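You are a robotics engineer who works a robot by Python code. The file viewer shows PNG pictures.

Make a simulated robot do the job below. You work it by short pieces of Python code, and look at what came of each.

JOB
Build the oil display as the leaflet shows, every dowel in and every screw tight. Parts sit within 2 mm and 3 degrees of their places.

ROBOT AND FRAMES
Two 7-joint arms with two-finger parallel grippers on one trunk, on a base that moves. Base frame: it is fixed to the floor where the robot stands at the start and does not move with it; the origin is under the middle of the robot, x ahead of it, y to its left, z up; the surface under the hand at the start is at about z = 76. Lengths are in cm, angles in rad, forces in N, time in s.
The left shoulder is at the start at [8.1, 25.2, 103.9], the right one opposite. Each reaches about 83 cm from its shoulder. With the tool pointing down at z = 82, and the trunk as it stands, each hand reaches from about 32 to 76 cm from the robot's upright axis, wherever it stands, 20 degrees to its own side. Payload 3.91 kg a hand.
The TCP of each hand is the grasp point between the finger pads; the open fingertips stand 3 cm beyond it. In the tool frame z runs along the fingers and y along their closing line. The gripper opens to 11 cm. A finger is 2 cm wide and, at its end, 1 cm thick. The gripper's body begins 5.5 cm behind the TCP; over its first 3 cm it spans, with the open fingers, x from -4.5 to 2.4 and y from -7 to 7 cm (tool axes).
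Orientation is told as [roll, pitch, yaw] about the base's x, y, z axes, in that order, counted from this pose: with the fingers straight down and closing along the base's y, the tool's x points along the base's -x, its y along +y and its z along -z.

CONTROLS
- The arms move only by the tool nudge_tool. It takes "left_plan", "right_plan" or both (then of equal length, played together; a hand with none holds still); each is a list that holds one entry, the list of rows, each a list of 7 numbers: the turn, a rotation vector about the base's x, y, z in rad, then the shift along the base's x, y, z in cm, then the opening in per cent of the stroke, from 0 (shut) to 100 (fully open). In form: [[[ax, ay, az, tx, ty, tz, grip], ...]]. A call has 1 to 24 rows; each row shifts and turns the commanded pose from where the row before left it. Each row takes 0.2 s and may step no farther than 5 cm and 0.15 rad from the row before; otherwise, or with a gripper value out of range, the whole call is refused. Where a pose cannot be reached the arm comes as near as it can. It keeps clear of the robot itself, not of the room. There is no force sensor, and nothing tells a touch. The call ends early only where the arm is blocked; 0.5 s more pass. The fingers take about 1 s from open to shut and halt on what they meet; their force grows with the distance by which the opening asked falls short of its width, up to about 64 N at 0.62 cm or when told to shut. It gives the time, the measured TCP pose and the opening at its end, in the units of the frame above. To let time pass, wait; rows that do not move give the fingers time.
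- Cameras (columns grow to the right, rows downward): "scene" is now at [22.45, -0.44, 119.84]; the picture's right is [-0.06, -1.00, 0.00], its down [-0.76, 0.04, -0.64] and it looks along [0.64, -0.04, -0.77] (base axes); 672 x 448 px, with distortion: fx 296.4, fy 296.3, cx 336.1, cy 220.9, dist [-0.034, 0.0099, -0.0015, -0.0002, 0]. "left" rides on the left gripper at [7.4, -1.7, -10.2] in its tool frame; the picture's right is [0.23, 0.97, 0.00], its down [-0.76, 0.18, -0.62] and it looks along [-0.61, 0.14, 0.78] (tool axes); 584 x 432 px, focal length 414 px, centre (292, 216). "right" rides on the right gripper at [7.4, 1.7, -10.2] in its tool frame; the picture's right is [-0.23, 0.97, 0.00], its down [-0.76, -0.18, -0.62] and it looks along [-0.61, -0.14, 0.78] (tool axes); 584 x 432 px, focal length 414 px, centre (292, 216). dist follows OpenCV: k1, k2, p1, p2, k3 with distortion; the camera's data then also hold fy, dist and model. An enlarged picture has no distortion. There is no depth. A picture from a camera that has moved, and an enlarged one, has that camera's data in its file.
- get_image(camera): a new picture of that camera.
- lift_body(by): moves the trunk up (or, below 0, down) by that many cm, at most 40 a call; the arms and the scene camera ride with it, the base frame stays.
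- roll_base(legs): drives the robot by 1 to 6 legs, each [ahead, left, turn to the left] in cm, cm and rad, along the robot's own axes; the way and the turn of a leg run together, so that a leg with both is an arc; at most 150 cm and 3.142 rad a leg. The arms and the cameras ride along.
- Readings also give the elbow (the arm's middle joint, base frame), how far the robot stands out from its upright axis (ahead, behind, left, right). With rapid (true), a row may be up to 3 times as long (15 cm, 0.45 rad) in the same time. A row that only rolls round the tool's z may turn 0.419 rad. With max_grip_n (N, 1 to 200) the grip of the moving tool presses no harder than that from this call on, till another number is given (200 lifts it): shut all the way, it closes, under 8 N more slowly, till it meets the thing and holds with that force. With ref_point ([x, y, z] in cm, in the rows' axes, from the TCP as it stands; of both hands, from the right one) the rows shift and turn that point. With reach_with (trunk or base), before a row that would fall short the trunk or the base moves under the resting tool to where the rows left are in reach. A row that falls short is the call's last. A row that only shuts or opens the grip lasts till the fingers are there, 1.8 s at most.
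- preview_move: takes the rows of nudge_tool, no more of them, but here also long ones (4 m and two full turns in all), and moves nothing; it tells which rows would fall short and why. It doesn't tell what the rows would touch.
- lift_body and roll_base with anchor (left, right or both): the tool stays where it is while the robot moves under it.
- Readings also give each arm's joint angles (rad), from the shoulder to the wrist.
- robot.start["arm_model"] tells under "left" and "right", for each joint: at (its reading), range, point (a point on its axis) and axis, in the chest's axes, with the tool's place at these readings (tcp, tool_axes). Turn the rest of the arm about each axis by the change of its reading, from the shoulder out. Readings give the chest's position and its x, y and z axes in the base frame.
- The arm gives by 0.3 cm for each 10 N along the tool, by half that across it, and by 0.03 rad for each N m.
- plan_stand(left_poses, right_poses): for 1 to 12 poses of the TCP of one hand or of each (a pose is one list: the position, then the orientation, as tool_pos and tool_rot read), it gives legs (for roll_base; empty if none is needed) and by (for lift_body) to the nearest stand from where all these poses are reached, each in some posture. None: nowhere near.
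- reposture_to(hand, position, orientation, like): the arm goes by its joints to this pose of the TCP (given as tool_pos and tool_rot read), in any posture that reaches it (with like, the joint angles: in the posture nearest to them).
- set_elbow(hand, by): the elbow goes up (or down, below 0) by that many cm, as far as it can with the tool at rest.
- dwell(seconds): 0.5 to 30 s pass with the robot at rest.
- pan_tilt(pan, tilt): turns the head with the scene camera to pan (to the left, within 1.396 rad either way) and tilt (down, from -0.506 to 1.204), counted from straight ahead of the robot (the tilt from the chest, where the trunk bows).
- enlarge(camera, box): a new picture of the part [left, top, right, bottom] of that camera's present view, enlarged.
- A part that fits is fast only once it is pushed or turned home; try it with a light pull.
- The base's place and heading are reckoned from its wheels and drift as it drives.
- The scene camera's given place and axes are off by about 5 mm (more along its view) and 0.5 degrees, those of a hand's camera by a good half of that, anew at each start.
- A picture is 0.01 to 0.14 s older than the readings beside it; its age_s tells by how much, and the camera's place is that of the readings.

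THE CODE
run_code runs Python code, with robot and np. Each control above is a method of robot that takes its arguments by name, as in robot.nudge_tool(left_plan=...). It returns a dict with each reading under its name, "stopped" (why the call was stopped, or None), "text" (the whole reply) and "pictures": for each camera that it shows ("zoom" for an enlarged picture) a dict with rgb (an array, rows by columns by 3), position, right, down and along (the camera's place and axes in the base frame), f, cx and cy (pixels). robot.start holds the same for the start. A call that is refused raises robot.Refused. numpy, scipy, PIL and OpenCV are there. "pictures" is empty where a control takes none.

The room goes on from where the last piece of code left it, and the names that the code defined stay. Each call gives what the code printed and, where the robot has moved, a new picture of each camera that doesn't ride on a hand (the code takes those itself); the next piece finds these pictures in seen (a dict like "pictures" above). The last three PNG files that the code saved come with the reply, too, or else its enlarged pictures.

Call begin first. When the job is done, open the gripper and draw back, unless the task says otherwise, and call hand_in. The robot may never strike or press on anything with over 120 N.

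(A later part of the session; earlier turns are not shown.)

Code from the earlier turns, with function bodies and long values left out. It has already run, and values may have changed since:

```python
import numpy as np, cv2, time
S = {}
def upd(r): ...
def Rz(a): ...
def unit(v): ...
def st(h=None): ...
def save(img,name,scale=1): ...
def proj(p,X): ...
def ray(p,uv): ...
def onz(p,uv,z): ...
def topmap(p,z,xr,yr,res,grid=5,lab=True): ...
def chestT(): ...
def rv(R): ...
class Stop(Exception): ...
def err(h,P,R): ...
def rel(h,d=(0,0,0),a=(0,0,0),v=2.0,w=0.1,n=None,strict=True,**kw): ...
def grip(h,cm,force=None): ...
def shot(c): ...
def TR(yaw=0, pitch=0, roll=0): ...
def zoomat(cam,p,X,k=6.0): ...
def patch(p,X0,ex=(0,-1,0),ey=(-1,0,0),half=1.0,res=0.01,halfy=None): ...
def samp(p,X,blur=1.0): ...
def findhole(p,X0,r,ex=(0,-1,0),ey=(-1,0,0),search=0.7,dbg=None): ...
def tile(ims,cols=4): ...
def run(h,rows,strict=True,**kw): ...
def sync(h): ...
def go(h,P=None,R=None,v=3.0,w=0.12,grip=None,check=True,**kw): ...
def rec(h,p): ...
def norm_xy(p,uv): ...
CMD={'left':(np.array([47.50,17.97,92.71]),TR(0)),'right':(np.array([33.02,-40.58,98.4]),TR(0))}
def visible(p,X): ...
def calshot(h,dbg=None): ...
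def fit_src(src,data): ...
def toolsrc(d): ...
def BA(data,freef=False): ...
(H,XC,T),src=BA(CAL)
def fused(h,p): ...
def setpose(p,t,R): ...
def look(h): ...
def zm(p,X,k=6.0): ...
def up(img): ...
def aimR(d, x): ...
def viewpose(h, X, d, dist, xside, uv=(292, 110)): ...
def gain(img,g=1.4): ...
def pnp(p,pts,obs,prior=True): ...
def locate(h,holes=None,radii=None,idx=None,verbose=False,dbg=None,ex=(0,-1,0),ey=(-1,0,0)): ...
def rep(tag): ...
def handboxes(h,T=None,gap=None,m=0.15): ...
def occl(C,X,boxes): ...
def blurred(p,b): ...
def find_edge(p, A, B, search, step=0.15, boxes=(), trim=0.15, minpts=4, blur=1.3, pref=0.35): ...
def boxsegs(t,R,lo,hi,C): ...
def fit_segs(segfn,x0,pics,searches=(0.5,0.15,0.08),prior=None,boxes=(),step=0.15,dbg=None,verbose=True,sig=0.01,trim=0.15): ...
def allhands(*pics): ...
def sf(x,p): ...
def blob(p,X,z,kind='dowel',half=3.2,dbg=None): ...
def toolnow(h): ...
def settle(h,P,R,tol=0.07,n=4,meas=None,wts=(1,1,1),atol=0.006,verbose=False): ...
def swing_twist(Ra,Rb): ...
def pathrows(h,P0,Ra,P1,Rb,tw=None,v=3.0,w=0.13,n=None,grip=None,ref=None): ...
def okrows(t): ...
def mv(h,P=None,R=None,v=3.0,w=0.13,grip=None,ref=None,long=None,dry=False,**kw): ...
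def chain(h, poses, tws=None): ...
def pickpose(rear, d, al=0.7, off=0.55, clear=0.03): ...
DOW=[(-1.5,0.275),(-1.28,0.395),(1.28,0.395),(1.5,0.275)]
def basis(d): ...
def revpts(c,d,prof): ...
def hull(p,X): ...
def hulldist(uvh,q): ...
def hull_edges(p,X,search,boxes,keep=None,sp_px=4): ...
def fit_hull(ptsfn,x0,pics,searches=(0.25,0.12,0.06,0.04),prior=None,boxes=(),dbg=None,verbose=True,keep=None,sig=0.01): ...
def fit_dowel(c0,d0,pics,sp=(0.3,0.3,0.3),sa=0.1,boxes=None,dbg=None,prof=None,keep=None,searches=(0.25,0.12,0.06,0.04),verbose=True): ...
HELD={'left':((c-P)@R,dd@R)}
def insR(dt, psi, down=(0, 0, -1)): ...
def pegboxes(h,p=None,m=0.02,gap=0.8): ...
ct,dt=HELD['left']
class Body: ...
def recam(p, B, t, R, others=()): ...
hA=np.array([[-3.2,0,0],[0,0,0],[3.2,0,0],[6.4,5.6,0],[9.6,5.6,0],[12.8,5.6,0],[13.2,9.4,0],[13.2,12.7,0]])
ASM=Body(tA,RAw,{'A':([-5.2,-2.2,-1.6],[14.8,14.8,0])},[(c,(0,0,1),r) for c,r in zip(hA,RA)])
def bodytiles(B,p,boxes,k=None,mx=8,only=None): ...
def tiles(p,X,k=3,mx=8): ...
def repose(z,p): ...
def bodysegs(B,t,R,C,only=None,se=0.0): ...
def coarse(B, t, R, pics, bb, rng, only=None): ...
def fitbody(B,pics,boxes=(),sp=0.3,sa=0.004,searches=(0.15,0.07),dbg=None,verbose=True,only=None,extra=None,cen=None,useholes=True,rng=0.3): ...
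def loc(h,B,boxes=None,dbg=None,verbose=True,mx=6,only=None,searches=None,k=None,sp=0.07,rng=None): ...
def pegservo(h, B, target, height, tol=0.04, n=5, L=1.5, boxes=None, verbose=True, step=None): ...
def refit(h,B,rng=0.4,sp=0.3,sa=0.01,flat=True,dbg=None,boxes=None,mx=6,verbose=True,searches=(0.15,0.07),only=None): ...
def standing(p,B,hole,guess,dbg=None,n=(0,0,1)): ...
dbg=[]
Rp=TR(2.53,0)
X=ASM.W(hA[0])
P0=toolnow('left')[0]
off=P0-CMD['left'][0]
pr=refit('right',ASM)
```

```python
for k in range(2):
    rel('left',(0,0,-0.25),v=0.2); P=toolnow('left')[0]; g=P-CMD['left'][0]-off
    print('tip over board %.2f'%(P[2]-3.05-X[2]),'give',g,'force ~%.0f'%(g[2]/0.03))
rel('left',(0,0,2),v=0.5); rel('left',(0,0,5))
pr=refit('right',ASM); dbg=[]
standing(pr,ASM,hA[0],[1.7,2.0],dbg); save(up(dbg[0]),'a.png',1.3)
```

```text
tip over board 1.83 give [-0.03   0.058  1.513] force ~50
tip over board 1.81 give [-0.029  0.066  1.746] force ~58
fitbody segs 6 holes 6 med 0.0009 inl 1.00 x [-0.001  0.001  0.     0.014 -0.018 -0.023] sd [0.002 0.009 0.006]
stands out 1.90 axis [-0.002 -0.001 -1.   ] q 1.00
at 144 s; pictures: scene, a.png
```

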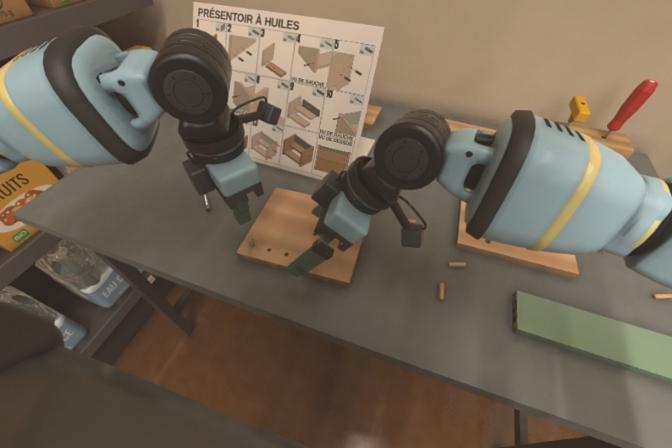

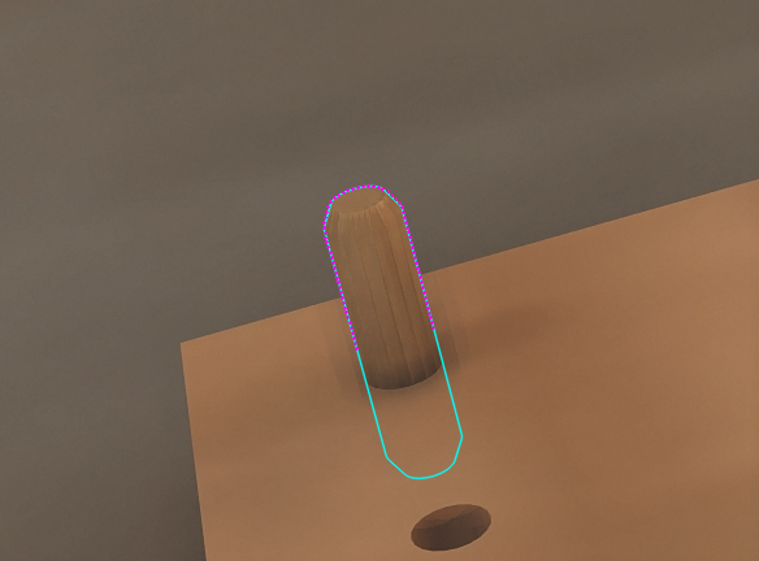

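```python
lib = r'''
def find_dowel(h,xy,yaw,dbg,zt=86,pitch=0.0):
    R=TR(yaw,pitch); X=np.array([xy[0],xy[1],76.42])
    # the camera ray through pixel (292,110) goes to X
    rt=R@XC[h][1]@unit([0,(110-216)/413.8,1]); dist=(zt+ (R@XC[h][0])[2]-76.42)/-rt[2]
    mv(h,X-rt*dist-R@XC[h][0],R)
    p=look(h); z=zm(p,X,3); b=blob(z,X,76.42)
    if b is None: dbg.append(up(p)); raise Stop('no dowel seen')
    z=zm(p,b['c'],5); d_=[]
    c,d=fit_dowel(b['c'],b['d'],[z],sp=(0.1,0.1,0.02),sa=0.02,dbg=d_,searches=(0.1,0.05),verbose=False); dbg.append(up(d_[0])); d[2]=0
    print('dowel at',c,unit(d),'L %.2f W %.2f q %.2f'%(b['L'],b['W'],fit_hull.q))
    if fit_hull.q<0.8: raise Stop('bad dowel fit')
    return c,unit(d)
def pick_dowel(h,c,d,dbg,force=30,al=0.7,lift=5):
    Pg,Rg=pickpose(c-1.5*d,d,al=al,off=0.55)
    grip(h,2.2)
    mv(h,Pg+[0,0,6]-1*Rg[:,2],Rg,ref=(0,0,3)); mv(h,Pg+[0,0,1.0],Rg,v=1.5)
    def meas(h):
        p=look(h); P,R=p['tool']; z=zm(p,c,5); meas.d=[]
        c2,d2=fit_dowel(c,d,[z],sp=(0.05,0.3,0.3),sa=0.01,dbg=meas.d,verbose=False,boxes=handboxes(h,p['tool'],m=0.05))
        meas.q=fit_hull.q; e=c2-c
        if fit_hull.q>0.75 and np.linalg.norm(e)<0.35: P=P-e*[1,1,0.6]
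        else: print('  weak dowel fit',fit_hull.q,e)
        return P,R
    settle(h,Pg+[0,0,0.9],Rg,tol=0.1,atol=0.015,n=2,meas=meas)
    rel(h,(0,0,-0.9),v=0.3)
    e,a=settle(h,Pg,Rg,tol=0.06,atol=0.02,wts=(0.3,0.3,1),n=3,meas=meas); print('at grasp, err',e)
    g=grip(h,0,force)
    if not 0.45<g<0.85: dbg.append(up(look(h))); raise Stop('gap %.2f'%g)
    rel(h,(0,0,2.5),v=1)
    p=look(h); P,R=p['tool']; ct=(c-Pg)@Rg; dt=d@Rg; ct[1]=0.02; z=zm(p,P+R@ct,5); d_=[]
    c2,d2=fit_dowel(P+R@ct,R@dt,[z],sp=(0.06,0.3,0.3),sa=0.03,dbg=d_,boxes=pegboxes(h,p),verbose=False); dbg.append(up(d_[0]))
    HELD[h]=((c2-P)@R,d2@R); HELD[h+'pic']=z; print('gap',g,'held',HELD[h],'q %.2f'%fit_hull.q)
    if fit_hull.q<0.75: raise Stop('held fit weak')
    if lift: rel(h,(0,0,lift))
def adddowel(B,hole,out=1.9,n=1):
    c=np.array(hole,float); B.extra.append((c+[-0.45,-0.45,min(0,n*out)],c+[0.45,0.45,max(0,n*out)]))
def push_peg(h,depth,maxgive=0.45,step=0.3,start=0.25,L=1.5,zref=None):
    ct,dt=HELD[h]; P,R=toolnow(h); off=P-CMD[h][0]; z0=(P+R@(ct+L*dt))[2]-start
    for k in range(12):
        rel(h,(0,0,-(0.5 if k==0 else step)),v=0.15); P,R=toolnow(h); g=P-CMD[h][0]-off; dep=z0-(P+R@(ct+L*dt))[2]
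        print('  depth %.2f give'%dep,g)
        if dep>depth or g[2]>maxgive: break
    return dep,g
def press(h,X,R,top,home,maxgive=1.6):
    # press on a thing whose top is at X+top with the shut fingertips
    Pp=X+[0,0,top+3.05+0.4]
    mv(h,Pp+[0,0,2],R,ref=(0,0,3)); mv(h,Pp,R,v=1); settle(h,Pp,R,tol=0.1,atol=0.015,n=2)
    off=toolnow(h)[0]-CMD[h][0]; tot=0
    for k in range(16):
        s=0.6 if k<2 else 0.3; rel(h,(0,0,-s),v=0.2); tot+=s; P=toolnow(h)[0]; g=P-CMD[h][0]-off
        if g[2]>maxgive or P[2]-3.05-X[2]<home-0.5: break
    print('pressed to %.2f'%(P[2]-3.05-X[2]),'give',g)
    rel(h,(0,0,g[2]+0.5),v=0.5)
'''
open('lib15.py','w').write(lib); exec(lib)
adddowel(ASM,hA[0])
mv('left',[42,36,92],TR(0))
mv('right',[48,0,90],TR(1.57,0.3))
dbg=[]
try:
    c,d=find_dowel('right',(54.3,-9.5),1.57,dbg)
    if d[1]<0: d=-d
    pick_dowel('right',c,d,dbg)
finally: save(tile(dbg,2),'a.png')
```

```text
dowel at [54.321 -9.602 76.424] [-0.291  0.957  0.   ] L 3.22 W 0.84 q 1.00
at grasp, err [ 0.117 -0.002 -0.042]
gap 0.59 held (array([0.071, 0.039, 3.395]), array([-0.761, -0.019,  0.648])) q 0.96
at 165 s; pictures: scene, a.png
```

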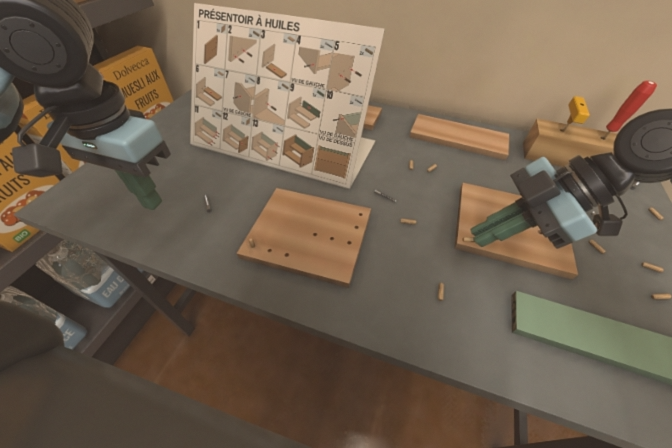

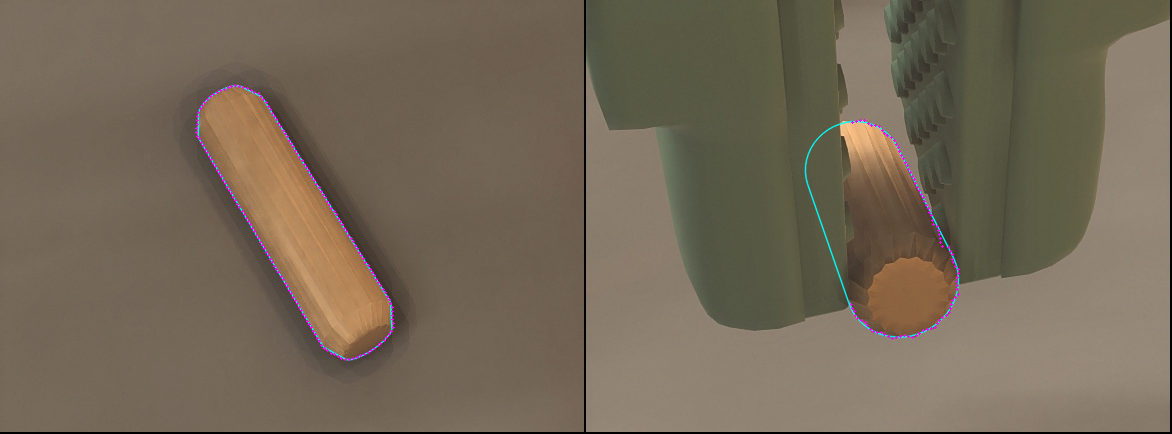

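```python
lib = r'''
def fit_dowel(c0,d0,pics,sp=(0.3,0.3,0.3),sa=0.1,boxes=None,dbg=None,prof=None,keep=None,searches=(0.25,0.12,0.06,0.04),verbose=True):
    prof=prof or DOW; c0=np.array(c0,float); d0=unit(d0); a,b=basis(d0); boxes=allhands(*pics) if boxes is None else boxes
    F=lambda x:(c0+x[0]*d0+x[1]*a+x[2]*b,unit(d0+x[3]*a+x[4]*b))
    x=fit_hull(lambda x,p:[revpts(*F(x),prof)],np.zeros(5),pics,searches,prior=lambda x:x/np.r_[sp,np.broadcast_to(sa,2)],boxes=boxes,dbg=dbg,keep=keep,verbose=verbose)
    return F(x)
def watch(ho,po,h,dbg,X=None,sunk=None,p=None):
    p=p or look(h); P,R=p['tool']; ct,dt=HELD[h]; c=P+R@ct; dd=R@dt
    z=zm(po,c+dd*0.5,6); d_=[]
    c2,d2=fit_dowel(c,dd,[z],sp=(0.1,0.08,0.08),sa=0.01,dbg=d_,boxes=pegboxes(h,p)+handboxes(ho,po.get('tool')) if ho!='scene' else pegboxes(h,p),verbose=False,keep=None if sunk is None else (lambda Y:Y[:,2]>sunk))
    dbg.append(up(d_[0]) if po['down'][2]>0 else d_[0]); print('watch: tip',c2+1.5*d2-X,d2,'q %.2f'%fit_hull.q); return c2+1.5*d2-X
'''
open('lib16.py','w').write(lib); exec(lib)
exec(open('lib15.py').read().replace("sp=(0.06,0.3,0.3),sa=0.03,dbg=d_,boxes=pegboxes","sp=(0.06,0.3,0.3),sa=(0.002,0.015),dbg=d_,boxes=pegboxes"))
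z=HELD['rightpic']; P,R=z['tool']; ct,dt=HELD['right']; dt=unit([dt[0],0,dt[2]]); dbg=[]
c2,d2=fit_dowel(P+R@ct,R@dt,[z],sp=(0.06,0.3,0.3),sa=(0.002,0.015),dbg=dbg,boxes=pegboxes('right',z)); HELD['right']=((c2-P)@R,d2@R); print(HELD['right'])
ct,dt=HELD['right']; tip=ct+1.5*dt; X=ASM.W(hA[2])
Ri=insR(dt,1.0)
rel('right',(0,0,3))
mv('right',np.array([50,0,88])-Ri@tip,Ri)
mv('right',X+[0,0,6]-Ri@tip,Ri); mv('right',X+[0,0,1.2]-Ri@tip,Ri,v=2); st('right')
Pv,Rv=viewpose('left',X+[0,0,0.5],[np.cos(-1.2),np.sin(-1.2),-0.5],27,[0,0,-1],uv=(292,150)); print(Pv)
mv('left',Pv,Rv)
pl=refit('left',ASM); X=ASM.W(hA[2])
e,p=pegservo('right',ASM,X,0.25,tol=0.05,n=4)
watch('left',pl,'right',dbg,X,p=p); save(tile(dbg,2),'a.png')
```

```text
hullfit pts [90] med 0.0090 inl 0.82
(array([0.061, 0.052, 3.389]), array([-0.768, -0.001,  0.64 ]))
right [45.22, 16.72, 82.14] [-0.004, 0.874, -2.141] gap 0.59 q [1.861, 0.126, -1.593, 1.873, 0.607, -0.993, -2.203] elb [39.94, -26.44, 94.24]
[42.548 30.043 85.513]
fitbody segs 15 holes 0 med 0.0032 inl 0.97 x [-0.    -0.001 -0.001  0.009  0.024  0.007] sd [0.006 0.008 0.007]
  peg err [-0.156 -0.155 -0.657] tilt [-0.    -0.004] q 1.00 nh 4 [-0.002 -0.073  0.039]
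  peg err [-0.033 -0.03  -0.119] tilt [-0.001 -0.004] q 1.00 nh 3 [-0.006 -0.061  0.042]
watch: tip [0.033 0.03  0.369] [-0.004  0.001 -1.   ] q 0.00
at 176 s; pictures: scene, a.png
```

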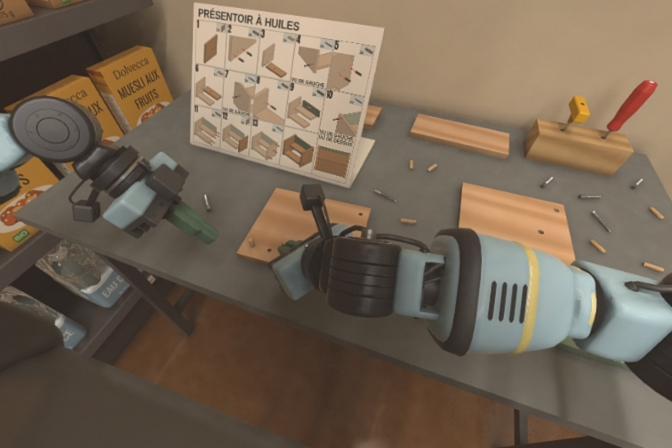

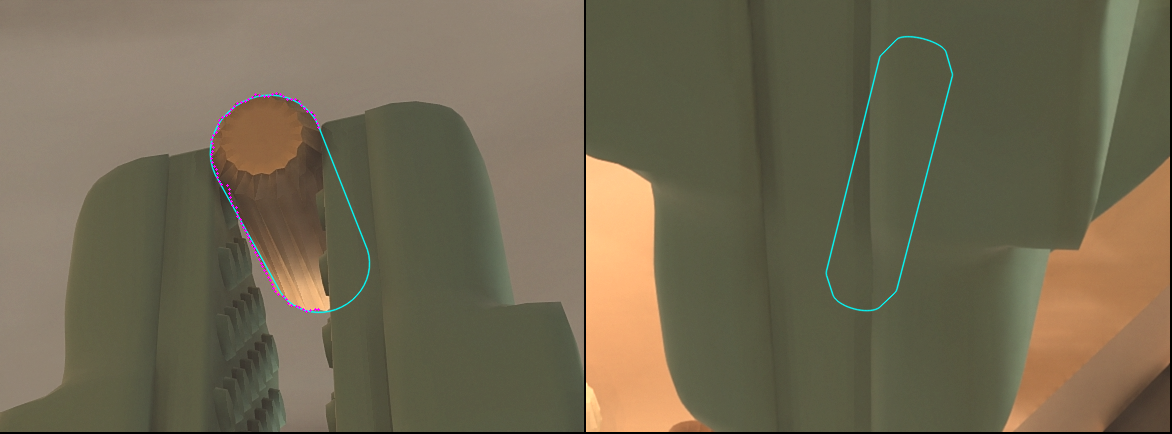

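```python
grip('left',11); dbg=[]
pl=loc('left',ASM); p=loc('right',ASM)
P,R=p['tool']; ct,dt=HELD['right']; c=P+R@ct; dd=R@dt; z=zm(pl,c+dd*0.3,6)
c2,d2=fit_dowel(c,dd,[repose(HELD['rightpic'],p),z],sp=(0.1,0.1,0.1),sa=0.03,dbg=dbg,boxes=pegboxes('right',p),searches=(0.12,0.06,0.04)); print(c2+1.5*d2-X,d2,(c2-P)@R,d2@R)
save(tile([dbg[0],up(dbg[1])],2),'a.png')
```

```text
fitbody segs 14 holes 13 med 0.0030 inl 0.98 x [ 0.001 -0.001  0.     0.027 -0.023  0.014] sd [0.006 0.008 0.011]
fitbody segs 2 holes 3 med 0.0012 inl 1.00 x [-0.    -0.     0.     0.001 -0.067  0.038] sd [0.031 0.025 0.017]
hullfit pts [90, 138] med 0.0031 inl 0.97
[0.012 0.076 0.354] [-0.016  0.017 -1.   ] [0.062 0.036 3.413] [-0.763 -0.021  0.646]
at 177 s; pictures: scene, a.png
```

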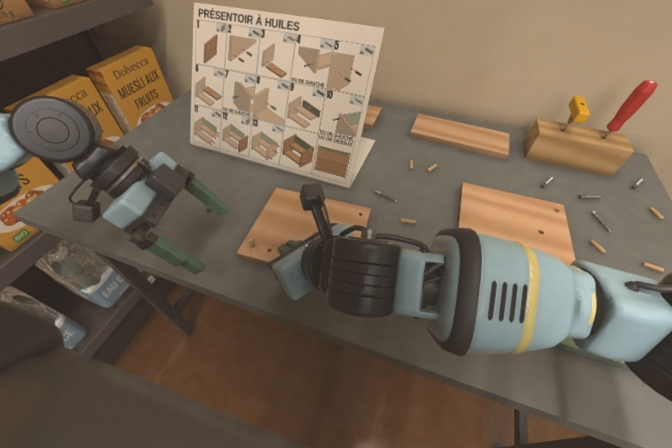

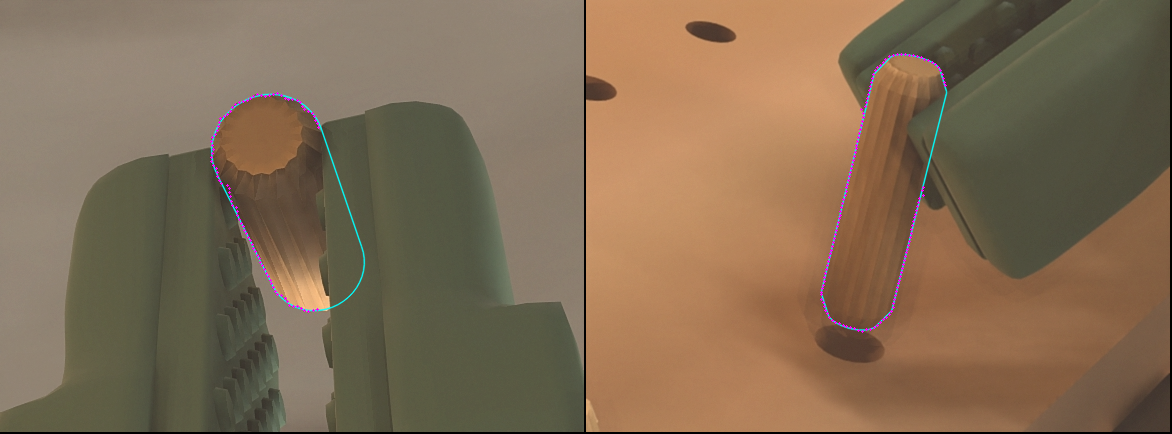

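```python
exec(open('lib15.py').read())
HELD['right']=((c2-P)@R,d2@R); dbg=[]
e,p=pegservo('right',ASM,X,0.25,tol=0.05,n=4)
watch('left',pl,'right',dbg,X,p=p)
dep,g=push_peg('right',0.6,start=0.25-e[2])
dbg.append(up(zm(pl,X+[0,0,1],5)))
save(tile(dbg,2),'a.png')
if dep>0.25:
    rel('right',(0,0,max(0,g[2]-0.1))); grip('right',2.5); rel('right',-3*CMD['right'][1][:,2]+[0,0,3])
    pl=refit('left',ASM); o=standing(pl,ASM,hA[2],[2.2,2.5],dbg); X=ASM.W(hA[2])
    grip('right',0,60)
    press('right',X,TR(1.0+np.pi,-0.0),o,1.9); rel('right',(0,0,5))
    pl=refit('left',ASM); o=standing(pl,ASM,hA[2],[1.9,2.1],dbg)
    save(tile(dbg[:2]+[up(i) for i in dbg[2:]],2),'a.png')
```

```text
peg err [-0.012 -0.076 -0.104] tilt [-0.017 -0.016] q 1.00 nh 3 [ 0.    -0.066  0.038]
  peg err [ 0.018 -0.     0.028] tilt [0.    0.003] q 1.00 nh 3 [ 0.035 -0.058  0.083]
watch: tip [-0.018 -0.003  0.22 ] [ 0.002 -0.    -1.   ] q 0.99
  depth 0.27 give [-0.03  -0.029  0.004]
  depth 0.54 give [-0.105 -0.024  0.039]
  depth 0.61 give [ 0.006 -0.066  0.249]
fitbody segs 14 holes 12 med 0.0031 inl 0.98 x [ 0.001 -0.001  0.012 -0.115 -0.182  0.018] sd [0.004 0.008 0.005]
stands out 2.53 axis [-0.001 -0.    -1.   ] q 0.91
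Traceback (most recent call last):
  File "code42", line 13, in <module>
    press('right',X,TR(1.0+np.pi,-0.0),o,1.9); rel('right',(0,0,5))
    ~~~~~^^^^^^^^^^^^^^^^^^^^^^^^^^^^^^^^^^^^
Stop: right hand would fall short: row 12 (row 12: the arm would meet the robot's body; short by 0.5 cm and 0.07 rad; no clear posture reaches the last pose from here; it does with the base 7.1 cm ahead and 7.1 to the left; it does with the tool turned by [0.262, 0.052, 0.0] rad about the base axes; with reach_with the robot looks for a place from which the rows are in reach)
at 183 s; pictures: scene, a.png
```

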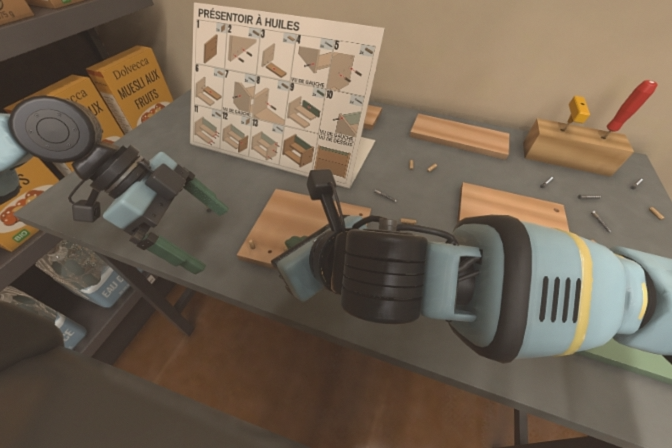

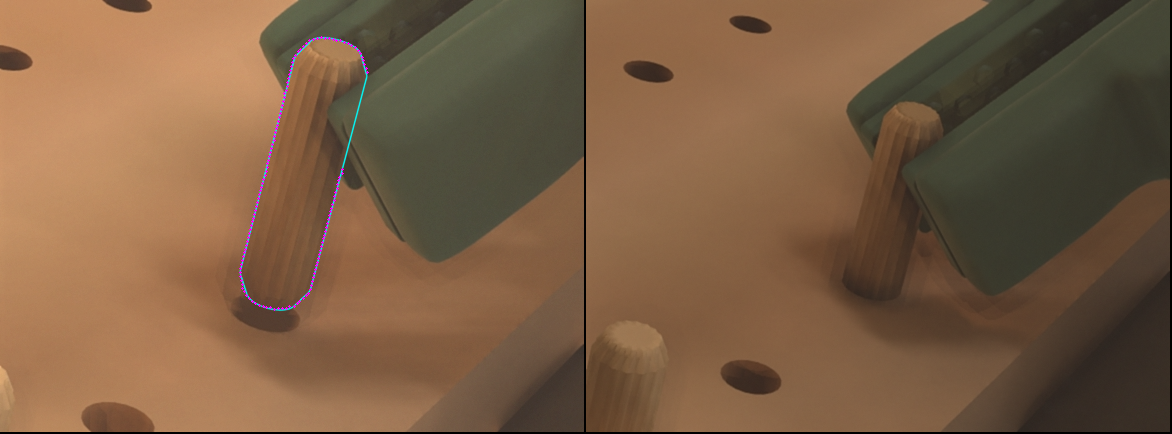

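```python
rel('right',(0,-6,5)); mv('right',[48,-14,90],TR(1.3,0.5)); grip('right',11)
rel('left',(0,0,4)); grip('left',0,60)
press('left',X,TR(-0.6,0),o,1.9); rel('left',(0,0,5)); grip('left',11)
mv('left',*viewpose('left',ASM.W([0,0,1]),[np.cos(-0.5),np.sin(-0.5),-0.8],24,[0,0,-1],uv=(292,110)))
adddowel(ASM,hA[2])
dbg=[]; pl=refit('left',ASM); standing(pl,ASM,hA[2],[1.9,2.1],dbg); standing(pl,ASM,hA[0],[1.9,2.1],dbg)
save(tile([up(i) for i in dbg],2),'a.png')
```

```text
pressed to 1.81 give [-0.064 -0.026  1.838]
fitbody segs 12 holes 6 med 0.0035 inl 1.00 x [ 0.     0.     0.    -0.066  0.068 -0.114] sd [0.007 0.003 0.006]
stands out 1.91 axis [ 0.002  0.001 -1.   ] q 1.00
stands out 1.86 axis [ 0.    -0.001 -1.   ] q 0.85
at 206 s; pictures: scene, a.png
```

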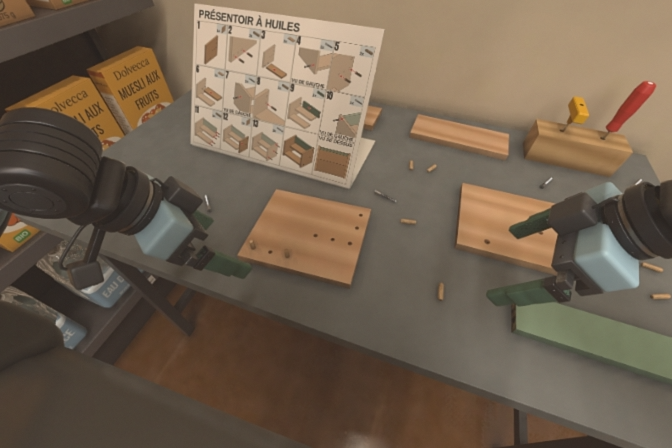

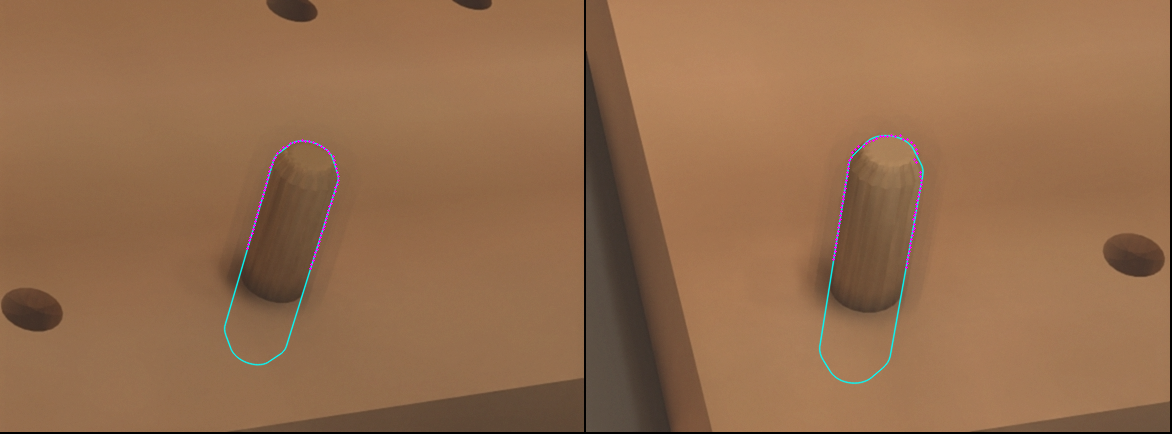

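```python
mv('left',[40,36,92],TR(-0.3,0.2)); mv('right',[40,-36,92],TR(0.3,0.2))
CH={0:chestT()}
def lift(by,**kw):
    a={h:toolnow(h) for h in ('left','right')}
    r=upd(robot.lift_body(by=by,**kw))
    if r['stopped']: print('STOPPED',r['stopped'])
    for h in ('left','right'):
        CMD[h]=toolnow(h)
    print('chest',S['chest position'],'bow %.3f'%np.arcsin(S['chest axes'][2][0]),S['trunk travel left (down, up)'],S['stands out'],[ (CMD[h][0]-a[h][0]) for h in a]); return r
lift(10); CH[10]=chestT()
lift(10); CH[20]=chestT(); st()
print(shot('scene')['position'])
```

```text
chest [4.59, 0.1, 114.52] bow 0.467 [-40.2, 11.2] [43.9, 29.1, 64.8, 64.5] [array([ 0.016, -0.213, 10.192]), array([0.065, 0.033, 9.966])]
chest [-0.55, -0.04, 125.46] bow 0.174 [-50.2, 1.2] [43.9, 28.0, 63.0, 62.6] [array([ 0.133, -0.068,  9.838]), array([0.027, 0.035, 9.829])]
left [39.74, 36.2, 111.94] [0.002, -0.195, -0.301] gap 10.99 q [1.079, 1.164, -0.588, 2.093, 1.426, -1.826, 0.459] elb [14.19, 55.2, 117.89]
right [40.26, -35.88, 111.44] [-0.002, -0.198, 0.302] gap 10.99 q [1.056, 1.129, -0.564, 2.08, 1.396, -1.847, 0.456] elb [14.95, -54.78, 116.91]
[ 10.24   2.35 142.6 ]
at 213 s; pictures: scene
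```

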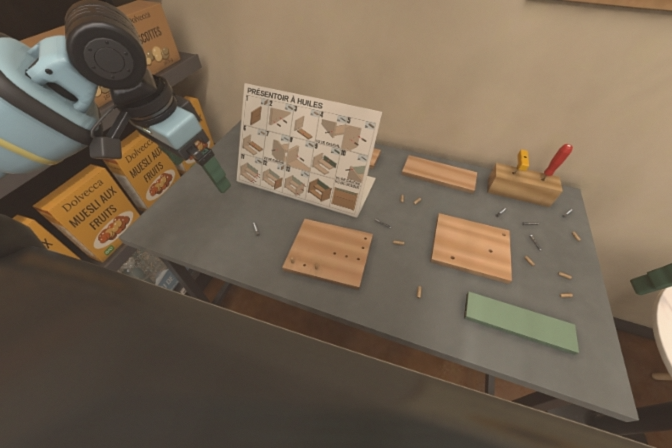

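```python
lift(-10)
upd(robot.pan_tilt(pan=0,tilt=0.9))
bp=[]
for C in ([34,-52,84],[44,-34,86]):
    Xb=np.array([-2,0,68.]); d=Xb-C
    P,R=viewpose('right',Xb,d,np.linalg.norm(d),[0,0,-1],uv=(292,110)); print(P)
    mv('right',P,R); bp.append(look('right'))
ims=[]
for p in bp:
    im=gain(p,1.3)
    for y in (-15,0,15):
        for x in (0,10,20):
            u=proj(p,[x,y,74]); cv2.circle(im,(int(u[0]),int(u[1])),3,[(255,0,0),(0,255,0),(0,128,255)][x//10],-1)
    ims.append(up(im))
save(tile(ims,2),'a.png',1.3)
```

```text
chest [4.58, 0.04, 114.87] bow 0.462 [-40.2, 11.2] [43.8, 29.0, 64.2, 63.9] [array([-0.01 , -0.002, -9.74 ]), array([ 0.002,  0.056, -9.591])]
[ 27.073 -41.006  83.612]
[ 33.929 -25.857  84.872]
at 222 s; pictures: scene, a.png
```

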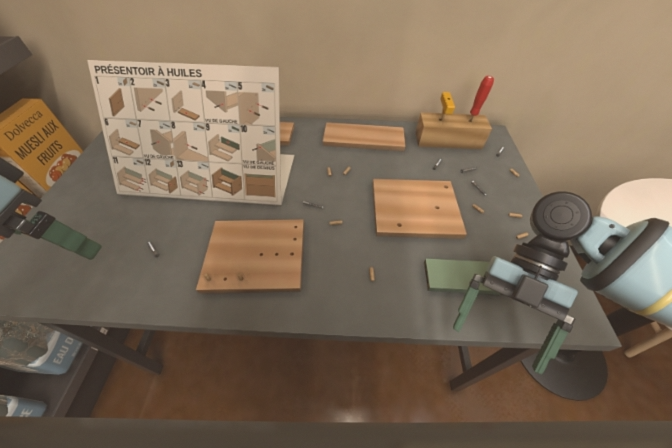

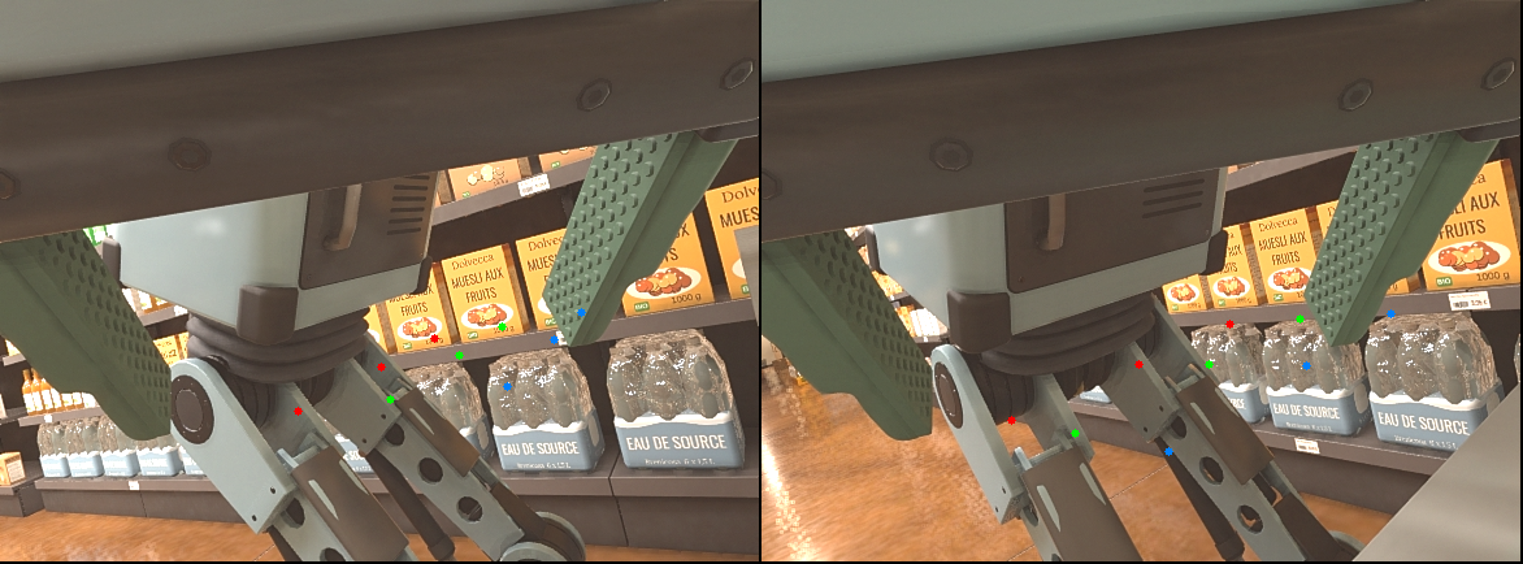

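```python
def tri(pics,uvs):
    A=np.zeros((3,3)); b=np.zeros(3)
    for p,uv in zip(pics,uvs):
        d=ray(p,uv)[0]; M=np.eye(3)-np.outer(d,d); A+=M; b+=M@p['position']
    X=np.linalg.solve(A,b); return X,[np.linalg.norm(proj(p,X)-uv).round(1) for p,uv in zip(pics,uvs)]
cv=lambda x,y:(584-x/1.3,432-y/1.3)
for nm,a,b_ in [('R corner',(272,338),(218,346)),('L corner',(428,285),(460,265)),('hip',(193,410),(186,400)),('thigh cover top R',(322,452),(290,455)),('handle low',(335,248),(287,248)),('thigh screw',(272,491),(243,490))]:
    print(nm,tri(bp,[cv(*a),cv(*b_)]))
sc=look('scene'); print(onz(sc,[[100,325],[600,346]],76.0)); print(onz(sc,[[300,120],[505,124]],76.0))
```

```text
R corner (array([  0.084, -16.075,  81.119]), [np.float64(0.1), np.float64(0.1)])
L corner (array([ 1.198, 14.757, 81.41 ]), [np.float64(0.3), np.float64(0.4)])
hip (array([-13.844, -15.307,  75.364]), [np.float64(1.3), np.float64(1.3)])
thigh cover top R (array([ -1.739, -11.416,  68.889]), [np.float64(0.9), np.float64(1.0)])
handle low (array([  5.042, -10.161,  87.678]), [np.float64(0.3), np.float64(0.3)])
thigh screw (array([ -5.908, -15.017,  66.562]), [np.float64(0.2), np.float64(0.2)])
[[ 37.516  43.931  76.   ]
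 [ 33.541 -47.245  76.   ]]
[[103.909  11.514  76.   ]
 [101.994 -54.506  76.   ]]
at 222 s; pictures: none, as the robot has not moved
```

```python
lib = r'''
def basepose(): return np.array(S['robot x, y, heading'],float)
def drive(x,y,th,first='turn',**kw):
    b=basepose(); d=np.array([x,y])-b[:2]; dth=th-b[2]
    hd=th if first=='turn' else b[2]; c,s=np.cos(hd),np.sin(hd); leg=[float(c*d[0]+s*d[1]),float(-s*d[0]+c*d[1]),0.0]
    legs=[]
    if abs(dth)>0.02 and first=='turn': legs.append([0,0,float(dth)])
    if np.linalg.norm(d)>0.3: legs.append(leg)
    if abs(dth)>0.02 and first!='turn': legs.append([0,0,float(dth)])
    r=upd(robot.roll_base(legs=legs,**kw))
    if r['stopped']: print('STOPPED',r['stopped'])
    for h in ('left','right'): CMD[h]=toolnow(h)
    print('base',basepose(),'chest',S['chest position']); return r
def Bw(X):
    b=basepose(); return Rz(b[2])@np.array(X,float)+[b[0],b[1],0]
def Br(R): return Rz(basepose()[2])@R
def lift(by,**kw):
    r=upd(robot.lift_body(by=by,**kw))
    if r['stopped']: print('STOPPED',r['stopped'])
    for h in ('left','right'): CMD[h]=toolnow(h)
    print('chest',S['chest position'],'bow %.3f'%np.arcsin(S['chest axes'][2][0]),S['trunk travel left (down, up)']); return r
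def head(X):
    b=basepose(); c=shot('scene')['position']; d=np.array(X)-c
    pan=np.arctan2(d[1],d[0])-b[2]; tilt=np.arctan2(-d[2],np.hypot(d[0],d[1]))
    for k in range(2):
        upd(robot.pan_tilt(pan=float(np.clip(pan,-1.39,1.39)),tilt=float(np.clip(tilt,-0.5,1.2))))
        p=shot('scene'); a=p['along']; d=np.array(X)-p['position']
        e=np.arctan2(-d[2],np.hypot(d[0],d[1]))-np.arctan2(-a[2],np.hypot(a[0],a[1]))
        if abs(e)<0.1 or tilt>=1.2: break
        tilt+=e
'''
open('lib17.py','w').write(lib); exec(lib)
mv('right',[38,-28,98],TR(1.2,0.2)); mv('left',[34,36,98],TR(-0.3,0.2))
drive(24,5,0.35); head([92,-8,76]); st()
sc=look('scene'); save(topmap(sc,77.6,(70,110),(-55,45),0.08),'a.png')
```

```text
base [23.77   5.64   0.363] chest [28.47, 7.22, 114.78]
left [43.04, 51.37, 97.76] [-0.003, -0.2, 0.064] gap 10.99 q [0.82, 1.707, -0.305, 2.468, 1.587, -1.333, 0.565] elb [10.86, 63.06, 118.2]
right [69.7, -7.0, 97.66] [0.001, -0.203, 1.56] gap 10.99 q [1.44, 1.199, -0.799, 2.318, 1.593, -1.66, -0.157] elb [61.75, -39.33, 107.38]
at 231 s; pictures: scene, a.png
```

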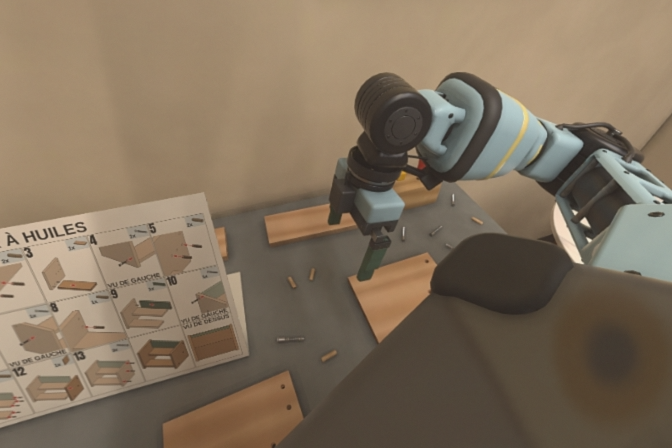

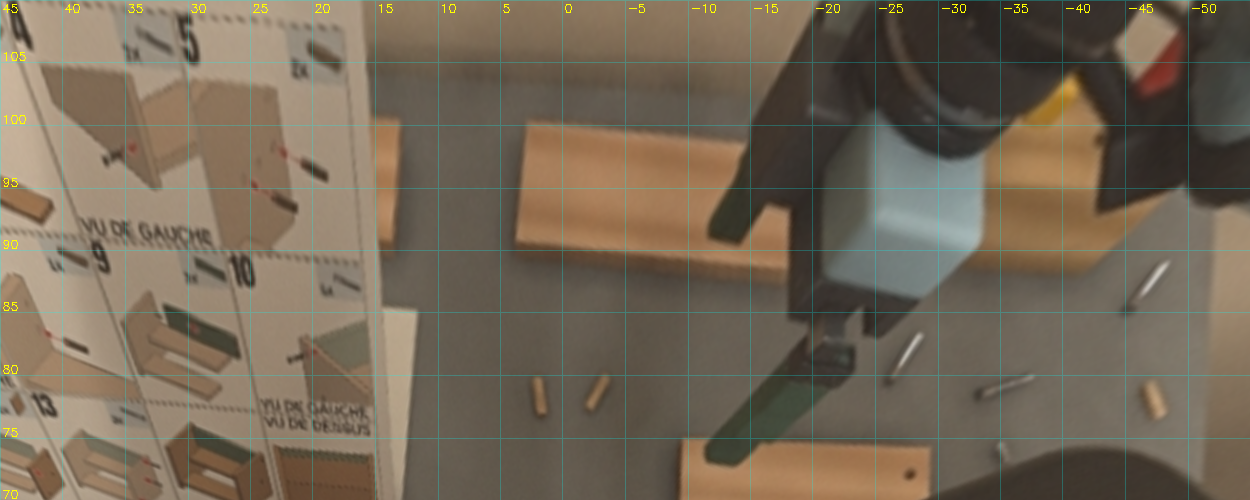

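```python
yaw=-0.08
# shelf frame: x = width (v), y = thickness (w), z = length (u), origin at the middle of one end
def shelfbody(t,R,L=23.2,Wd=9.6,T=1.6): 
    return Body(t,R,{'S':([-Wd/2,-T/2,0],[Wd/2,T/2,L])},[])
ez=np.array([np.sin(yaw),-np.cos(yaw),0]); ey=np.array([0,0,1.]); Rs=np.stack([np.cross(ey,ez),ey,ez],1)
SH=shelfbody([95.5,3.35,76.82],Rs)
mv('right',[86,-8,97],TR(1.2,0.1)); mv('right',[92,-15,99],TR(1.45,0.0)); st('right')
p1=look('right'); bb=allhands(p1); T1=bodytiles(SH,p1,bb)
mv('right',[93.5,-8,88],TR(1.49,0.0)); p2=look('right'); T2=bodytiles(SH,p2,allhands(p2))
def sf(x,p):
    R=Rz(x[2])@Rs; t=SH.t+[x[0],x[1],0]
    B=Body(t,R,{'S':([-x[3]/2,-0.8,0],[x[3]/2,0.8,x[4]])})
    return {k:v for k,v in bodysegs(B,t,R,p['position'],se=0.0).items() if (k[1]==0 and k[2]==1) or (k[1]==2 and k[3]==1)}
for T_,p in ((T1,p1),):
    dbg=[]; x=fit_segs(sf,[0,0,0,9.6,23.2],T_,searches=(0.9,0.3,0.08),boxes=allhands(p),dbg=dbg,step=0.25,prior=lambda x:(x-[0,0,0,9.6,23.2])/[1,1,.1,.3,1]); print(x)
save(tile([up(p1),up(p2)]+[up(i) for i in dbg],3),'a.png',0.8)
```

```text
right [91.85, -15.12, 98.82] [0.005, 0.0, 1.449] gap 10.99 q [1.749, 0.953, -1.0, 1.388, 1.344, -1.869, -0.733] elb [67.7, -32.06, 109.43]
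fit: segs 7 pts 322 med 0.0012 inl 1.00
[ 0.053  0.021 -0.007  9.591 23.226]
at 235 s; pictures: scene, a.png
```

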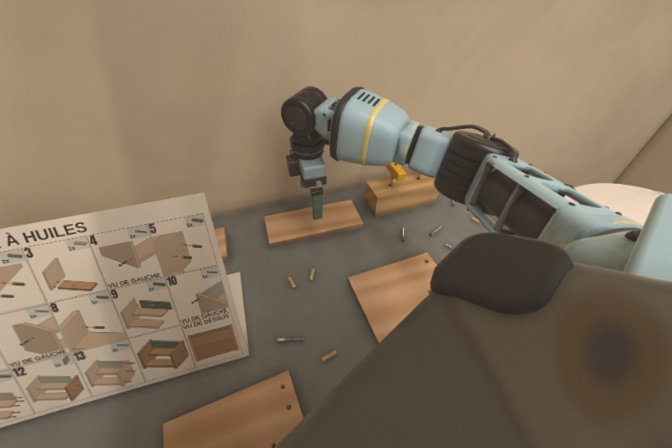

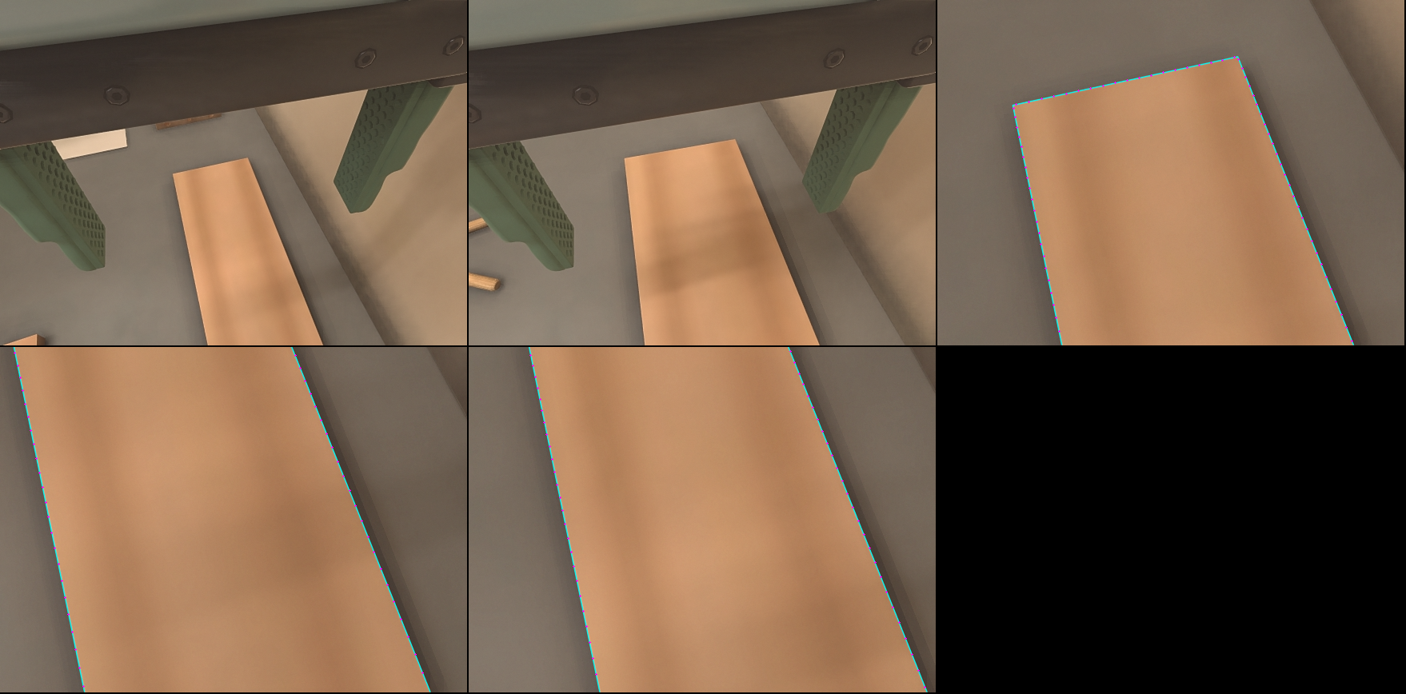

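```python
SH.R=Rz(x[2])@Rs; SH.t=SH.t+[x[0],x[1],0]
t,R=fitbody(SH,T2,allhands(p2),sp=(0.3,0.3,0.04),sa=(0.002,0.002,0.02),rng=0.3); SH.t,SH.R=t,R
cen=SH.W([0,0,11.6]); ez=SH.R[:,2]; yawg=np.arctan2(-ez[1],-ez[0]); Rg=TR(yawg,0); Pg=np.r_[cen[:2],76.02+0.12+3.05]; print(Pg,yawg)
mv('right',Pg+[0,0,3],Rg,v=2); print(settle('right',Pg+[0,0,2.6],Rg,tol=0.1,atol=0.01,n=2))
rel('right',(0,0,-2.6),v=0.8); print(settle('right',Pg,Rg,tol=0.08,atol=0.01,n=2))
p=look('right'); print('gap',grip('right',0,64)); P,R=toolnow('right')
rel('right',(0,0,3),v=0.8); rel('right',(-4,0,5),v=2)
HB={'right':((SH.t-P)@R,R.T@SH.R)}; print(HB)
save(tile([up(p),up(look('right'))],2),'a.png'); st('right')
```

```text
fitbody segs 8 holes 0 med 0.0010 inl 1.00 x [-0.     0.     0.    -0.022 -0.031  0.003] sd [0.003 0.012 0.01 ]
[94.525 -8.216 79.19 ] 1.4841628854271394
(array([-0.049, -0.116, -0.03 ]), array([0.004, 0.001, 0.008]))
(array([ 0.057, -0.016,  0.107]), array([-0.008, -0.005,  0.   ]))
gap 9.55
{'right': (array([-11.562,  -0.06 ,   2.354]), array([[-0.001, -0.008,  1.   ],
       [-1.   ,  0.004, -0.001],
       [-0.004, -1.   , -0.008]]))}
right [90.07, -8.08, 87.09] [0.005, -0.008, 1.482] gap 9.55 q [1.578, 0.85, -1.08, 1.433, 1.265, -1.653, -0.628] elb [68.07, -29.55, 104.51]
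at 243 s; pictures: scene, a.png
```

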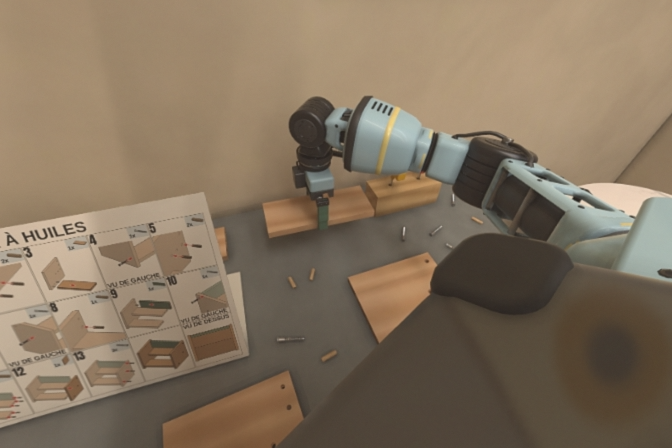

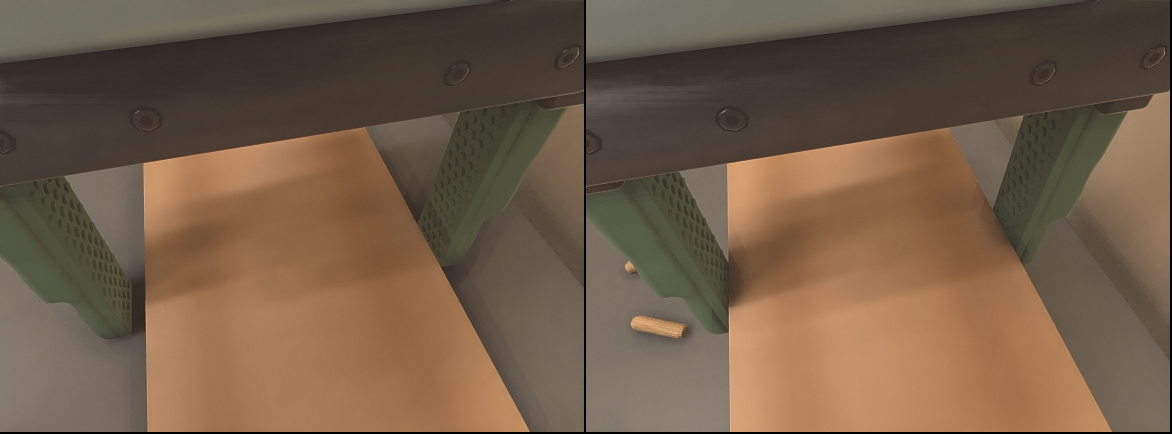

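```python
mv('right',[72,-10,96],v=2.5)
drive(-8,0,0,first='go'); head([45,5,80]); st()
Rr=aimR([0,1,0],[0,0,1]); Pr=np.array([40,-2.3,102.])
print(mv('right',Pr,Rr,dry=True))
Rl=aimR([0,-1,0],[0,0,1])
print(chain('left',[([40,16,99.4],Rl),([40,1.2,99.4],Rl)]))
```

```text
base [-7.34  -0.    -0.007] chest [-2.85, 0.07, 114.63]
left [26.63, 35.9, 97.95] [-0.005, -0.198, -0.304] gap 10.99 q [0.824, 1.71, -0.304, 2.468, 1.592, -1.333, 0.564] elb [0.63, 58.29, 118.42]
right [31.67, -31.61, 95.95] [0.005, 0.001, 1.115] gap 9.55 q [1.55, 1.175, -0.965, 2.231, 1.522, -1.801, -0.127] elb [12.63, -54.98, 108.02]
True
every row is in reach
at 250 s; pictures: scene
```

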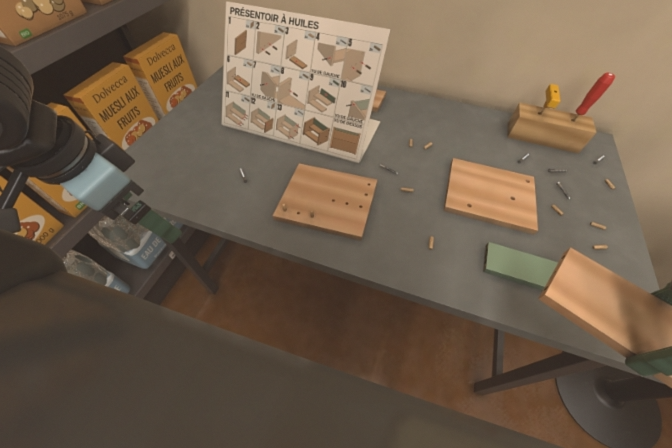

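```python
Rr=aimR([0,1,0],[0,0,-1]); Pr=np.array([38,-2.3,104.])
mv('right',[34,-25,102]); mv('right',Pr,Rr,w=0.1); st('right')
def held(h,B,T=None):
    P,R=T or toolnow(h); t,Q=HB[h]; B.t=P+R@t; B.R=R@Q; return B
held('right',SH); print(SH.t,SH.W([0,0,23.2]))
Pv,Rv=viewpose('left',SH.W([0,0,21]),[0.2,-1,0.45],22,[0,0,-1],uv=(292,130)); print(Pv,Rv[:,2],Pv+Rv@XC['left'][0],Pv-19*Rv[:,2])
Pv,Rv=viewpose('left',SH.W([0,0,1]),[0.2,-1,-0.5],24,[0,0,1],uv=(292,130)); print(Pv,Rv[:,2],Pv+Rv@XC['left'][0],Pv-19*Rv[:,2])
upd(robot.pan_tilt(pan=0,tilt=0.75))
sc=look('scene'); save(zm(sc,SH.t,5),'a.png',1.3)
```

```text
right [38.15, -2.33, 103.93] [-0.073, -1.567, 1.641] gap 9.55 q [1.168, 0.616, -0.749, 1.967, 2.059, -0.747, -0.942] elb [18.83, -42.75, 93.47]
[ 38.209   0.056 115.574] [38.232 -0.188 92.375]
[37.013  8.822 92.615] [ 0.085 -0.996 -0.04 ] [34.283 19.572 85.693] [35.393 27.737 93.378]
[ 35.542  10.485 117.777] [ 0.304 -0.953  0.   ] [ 33.984  21.176 125.139] [ 29.76   28.584 117.774]
at 256 s; pictures: scene, a.png
```

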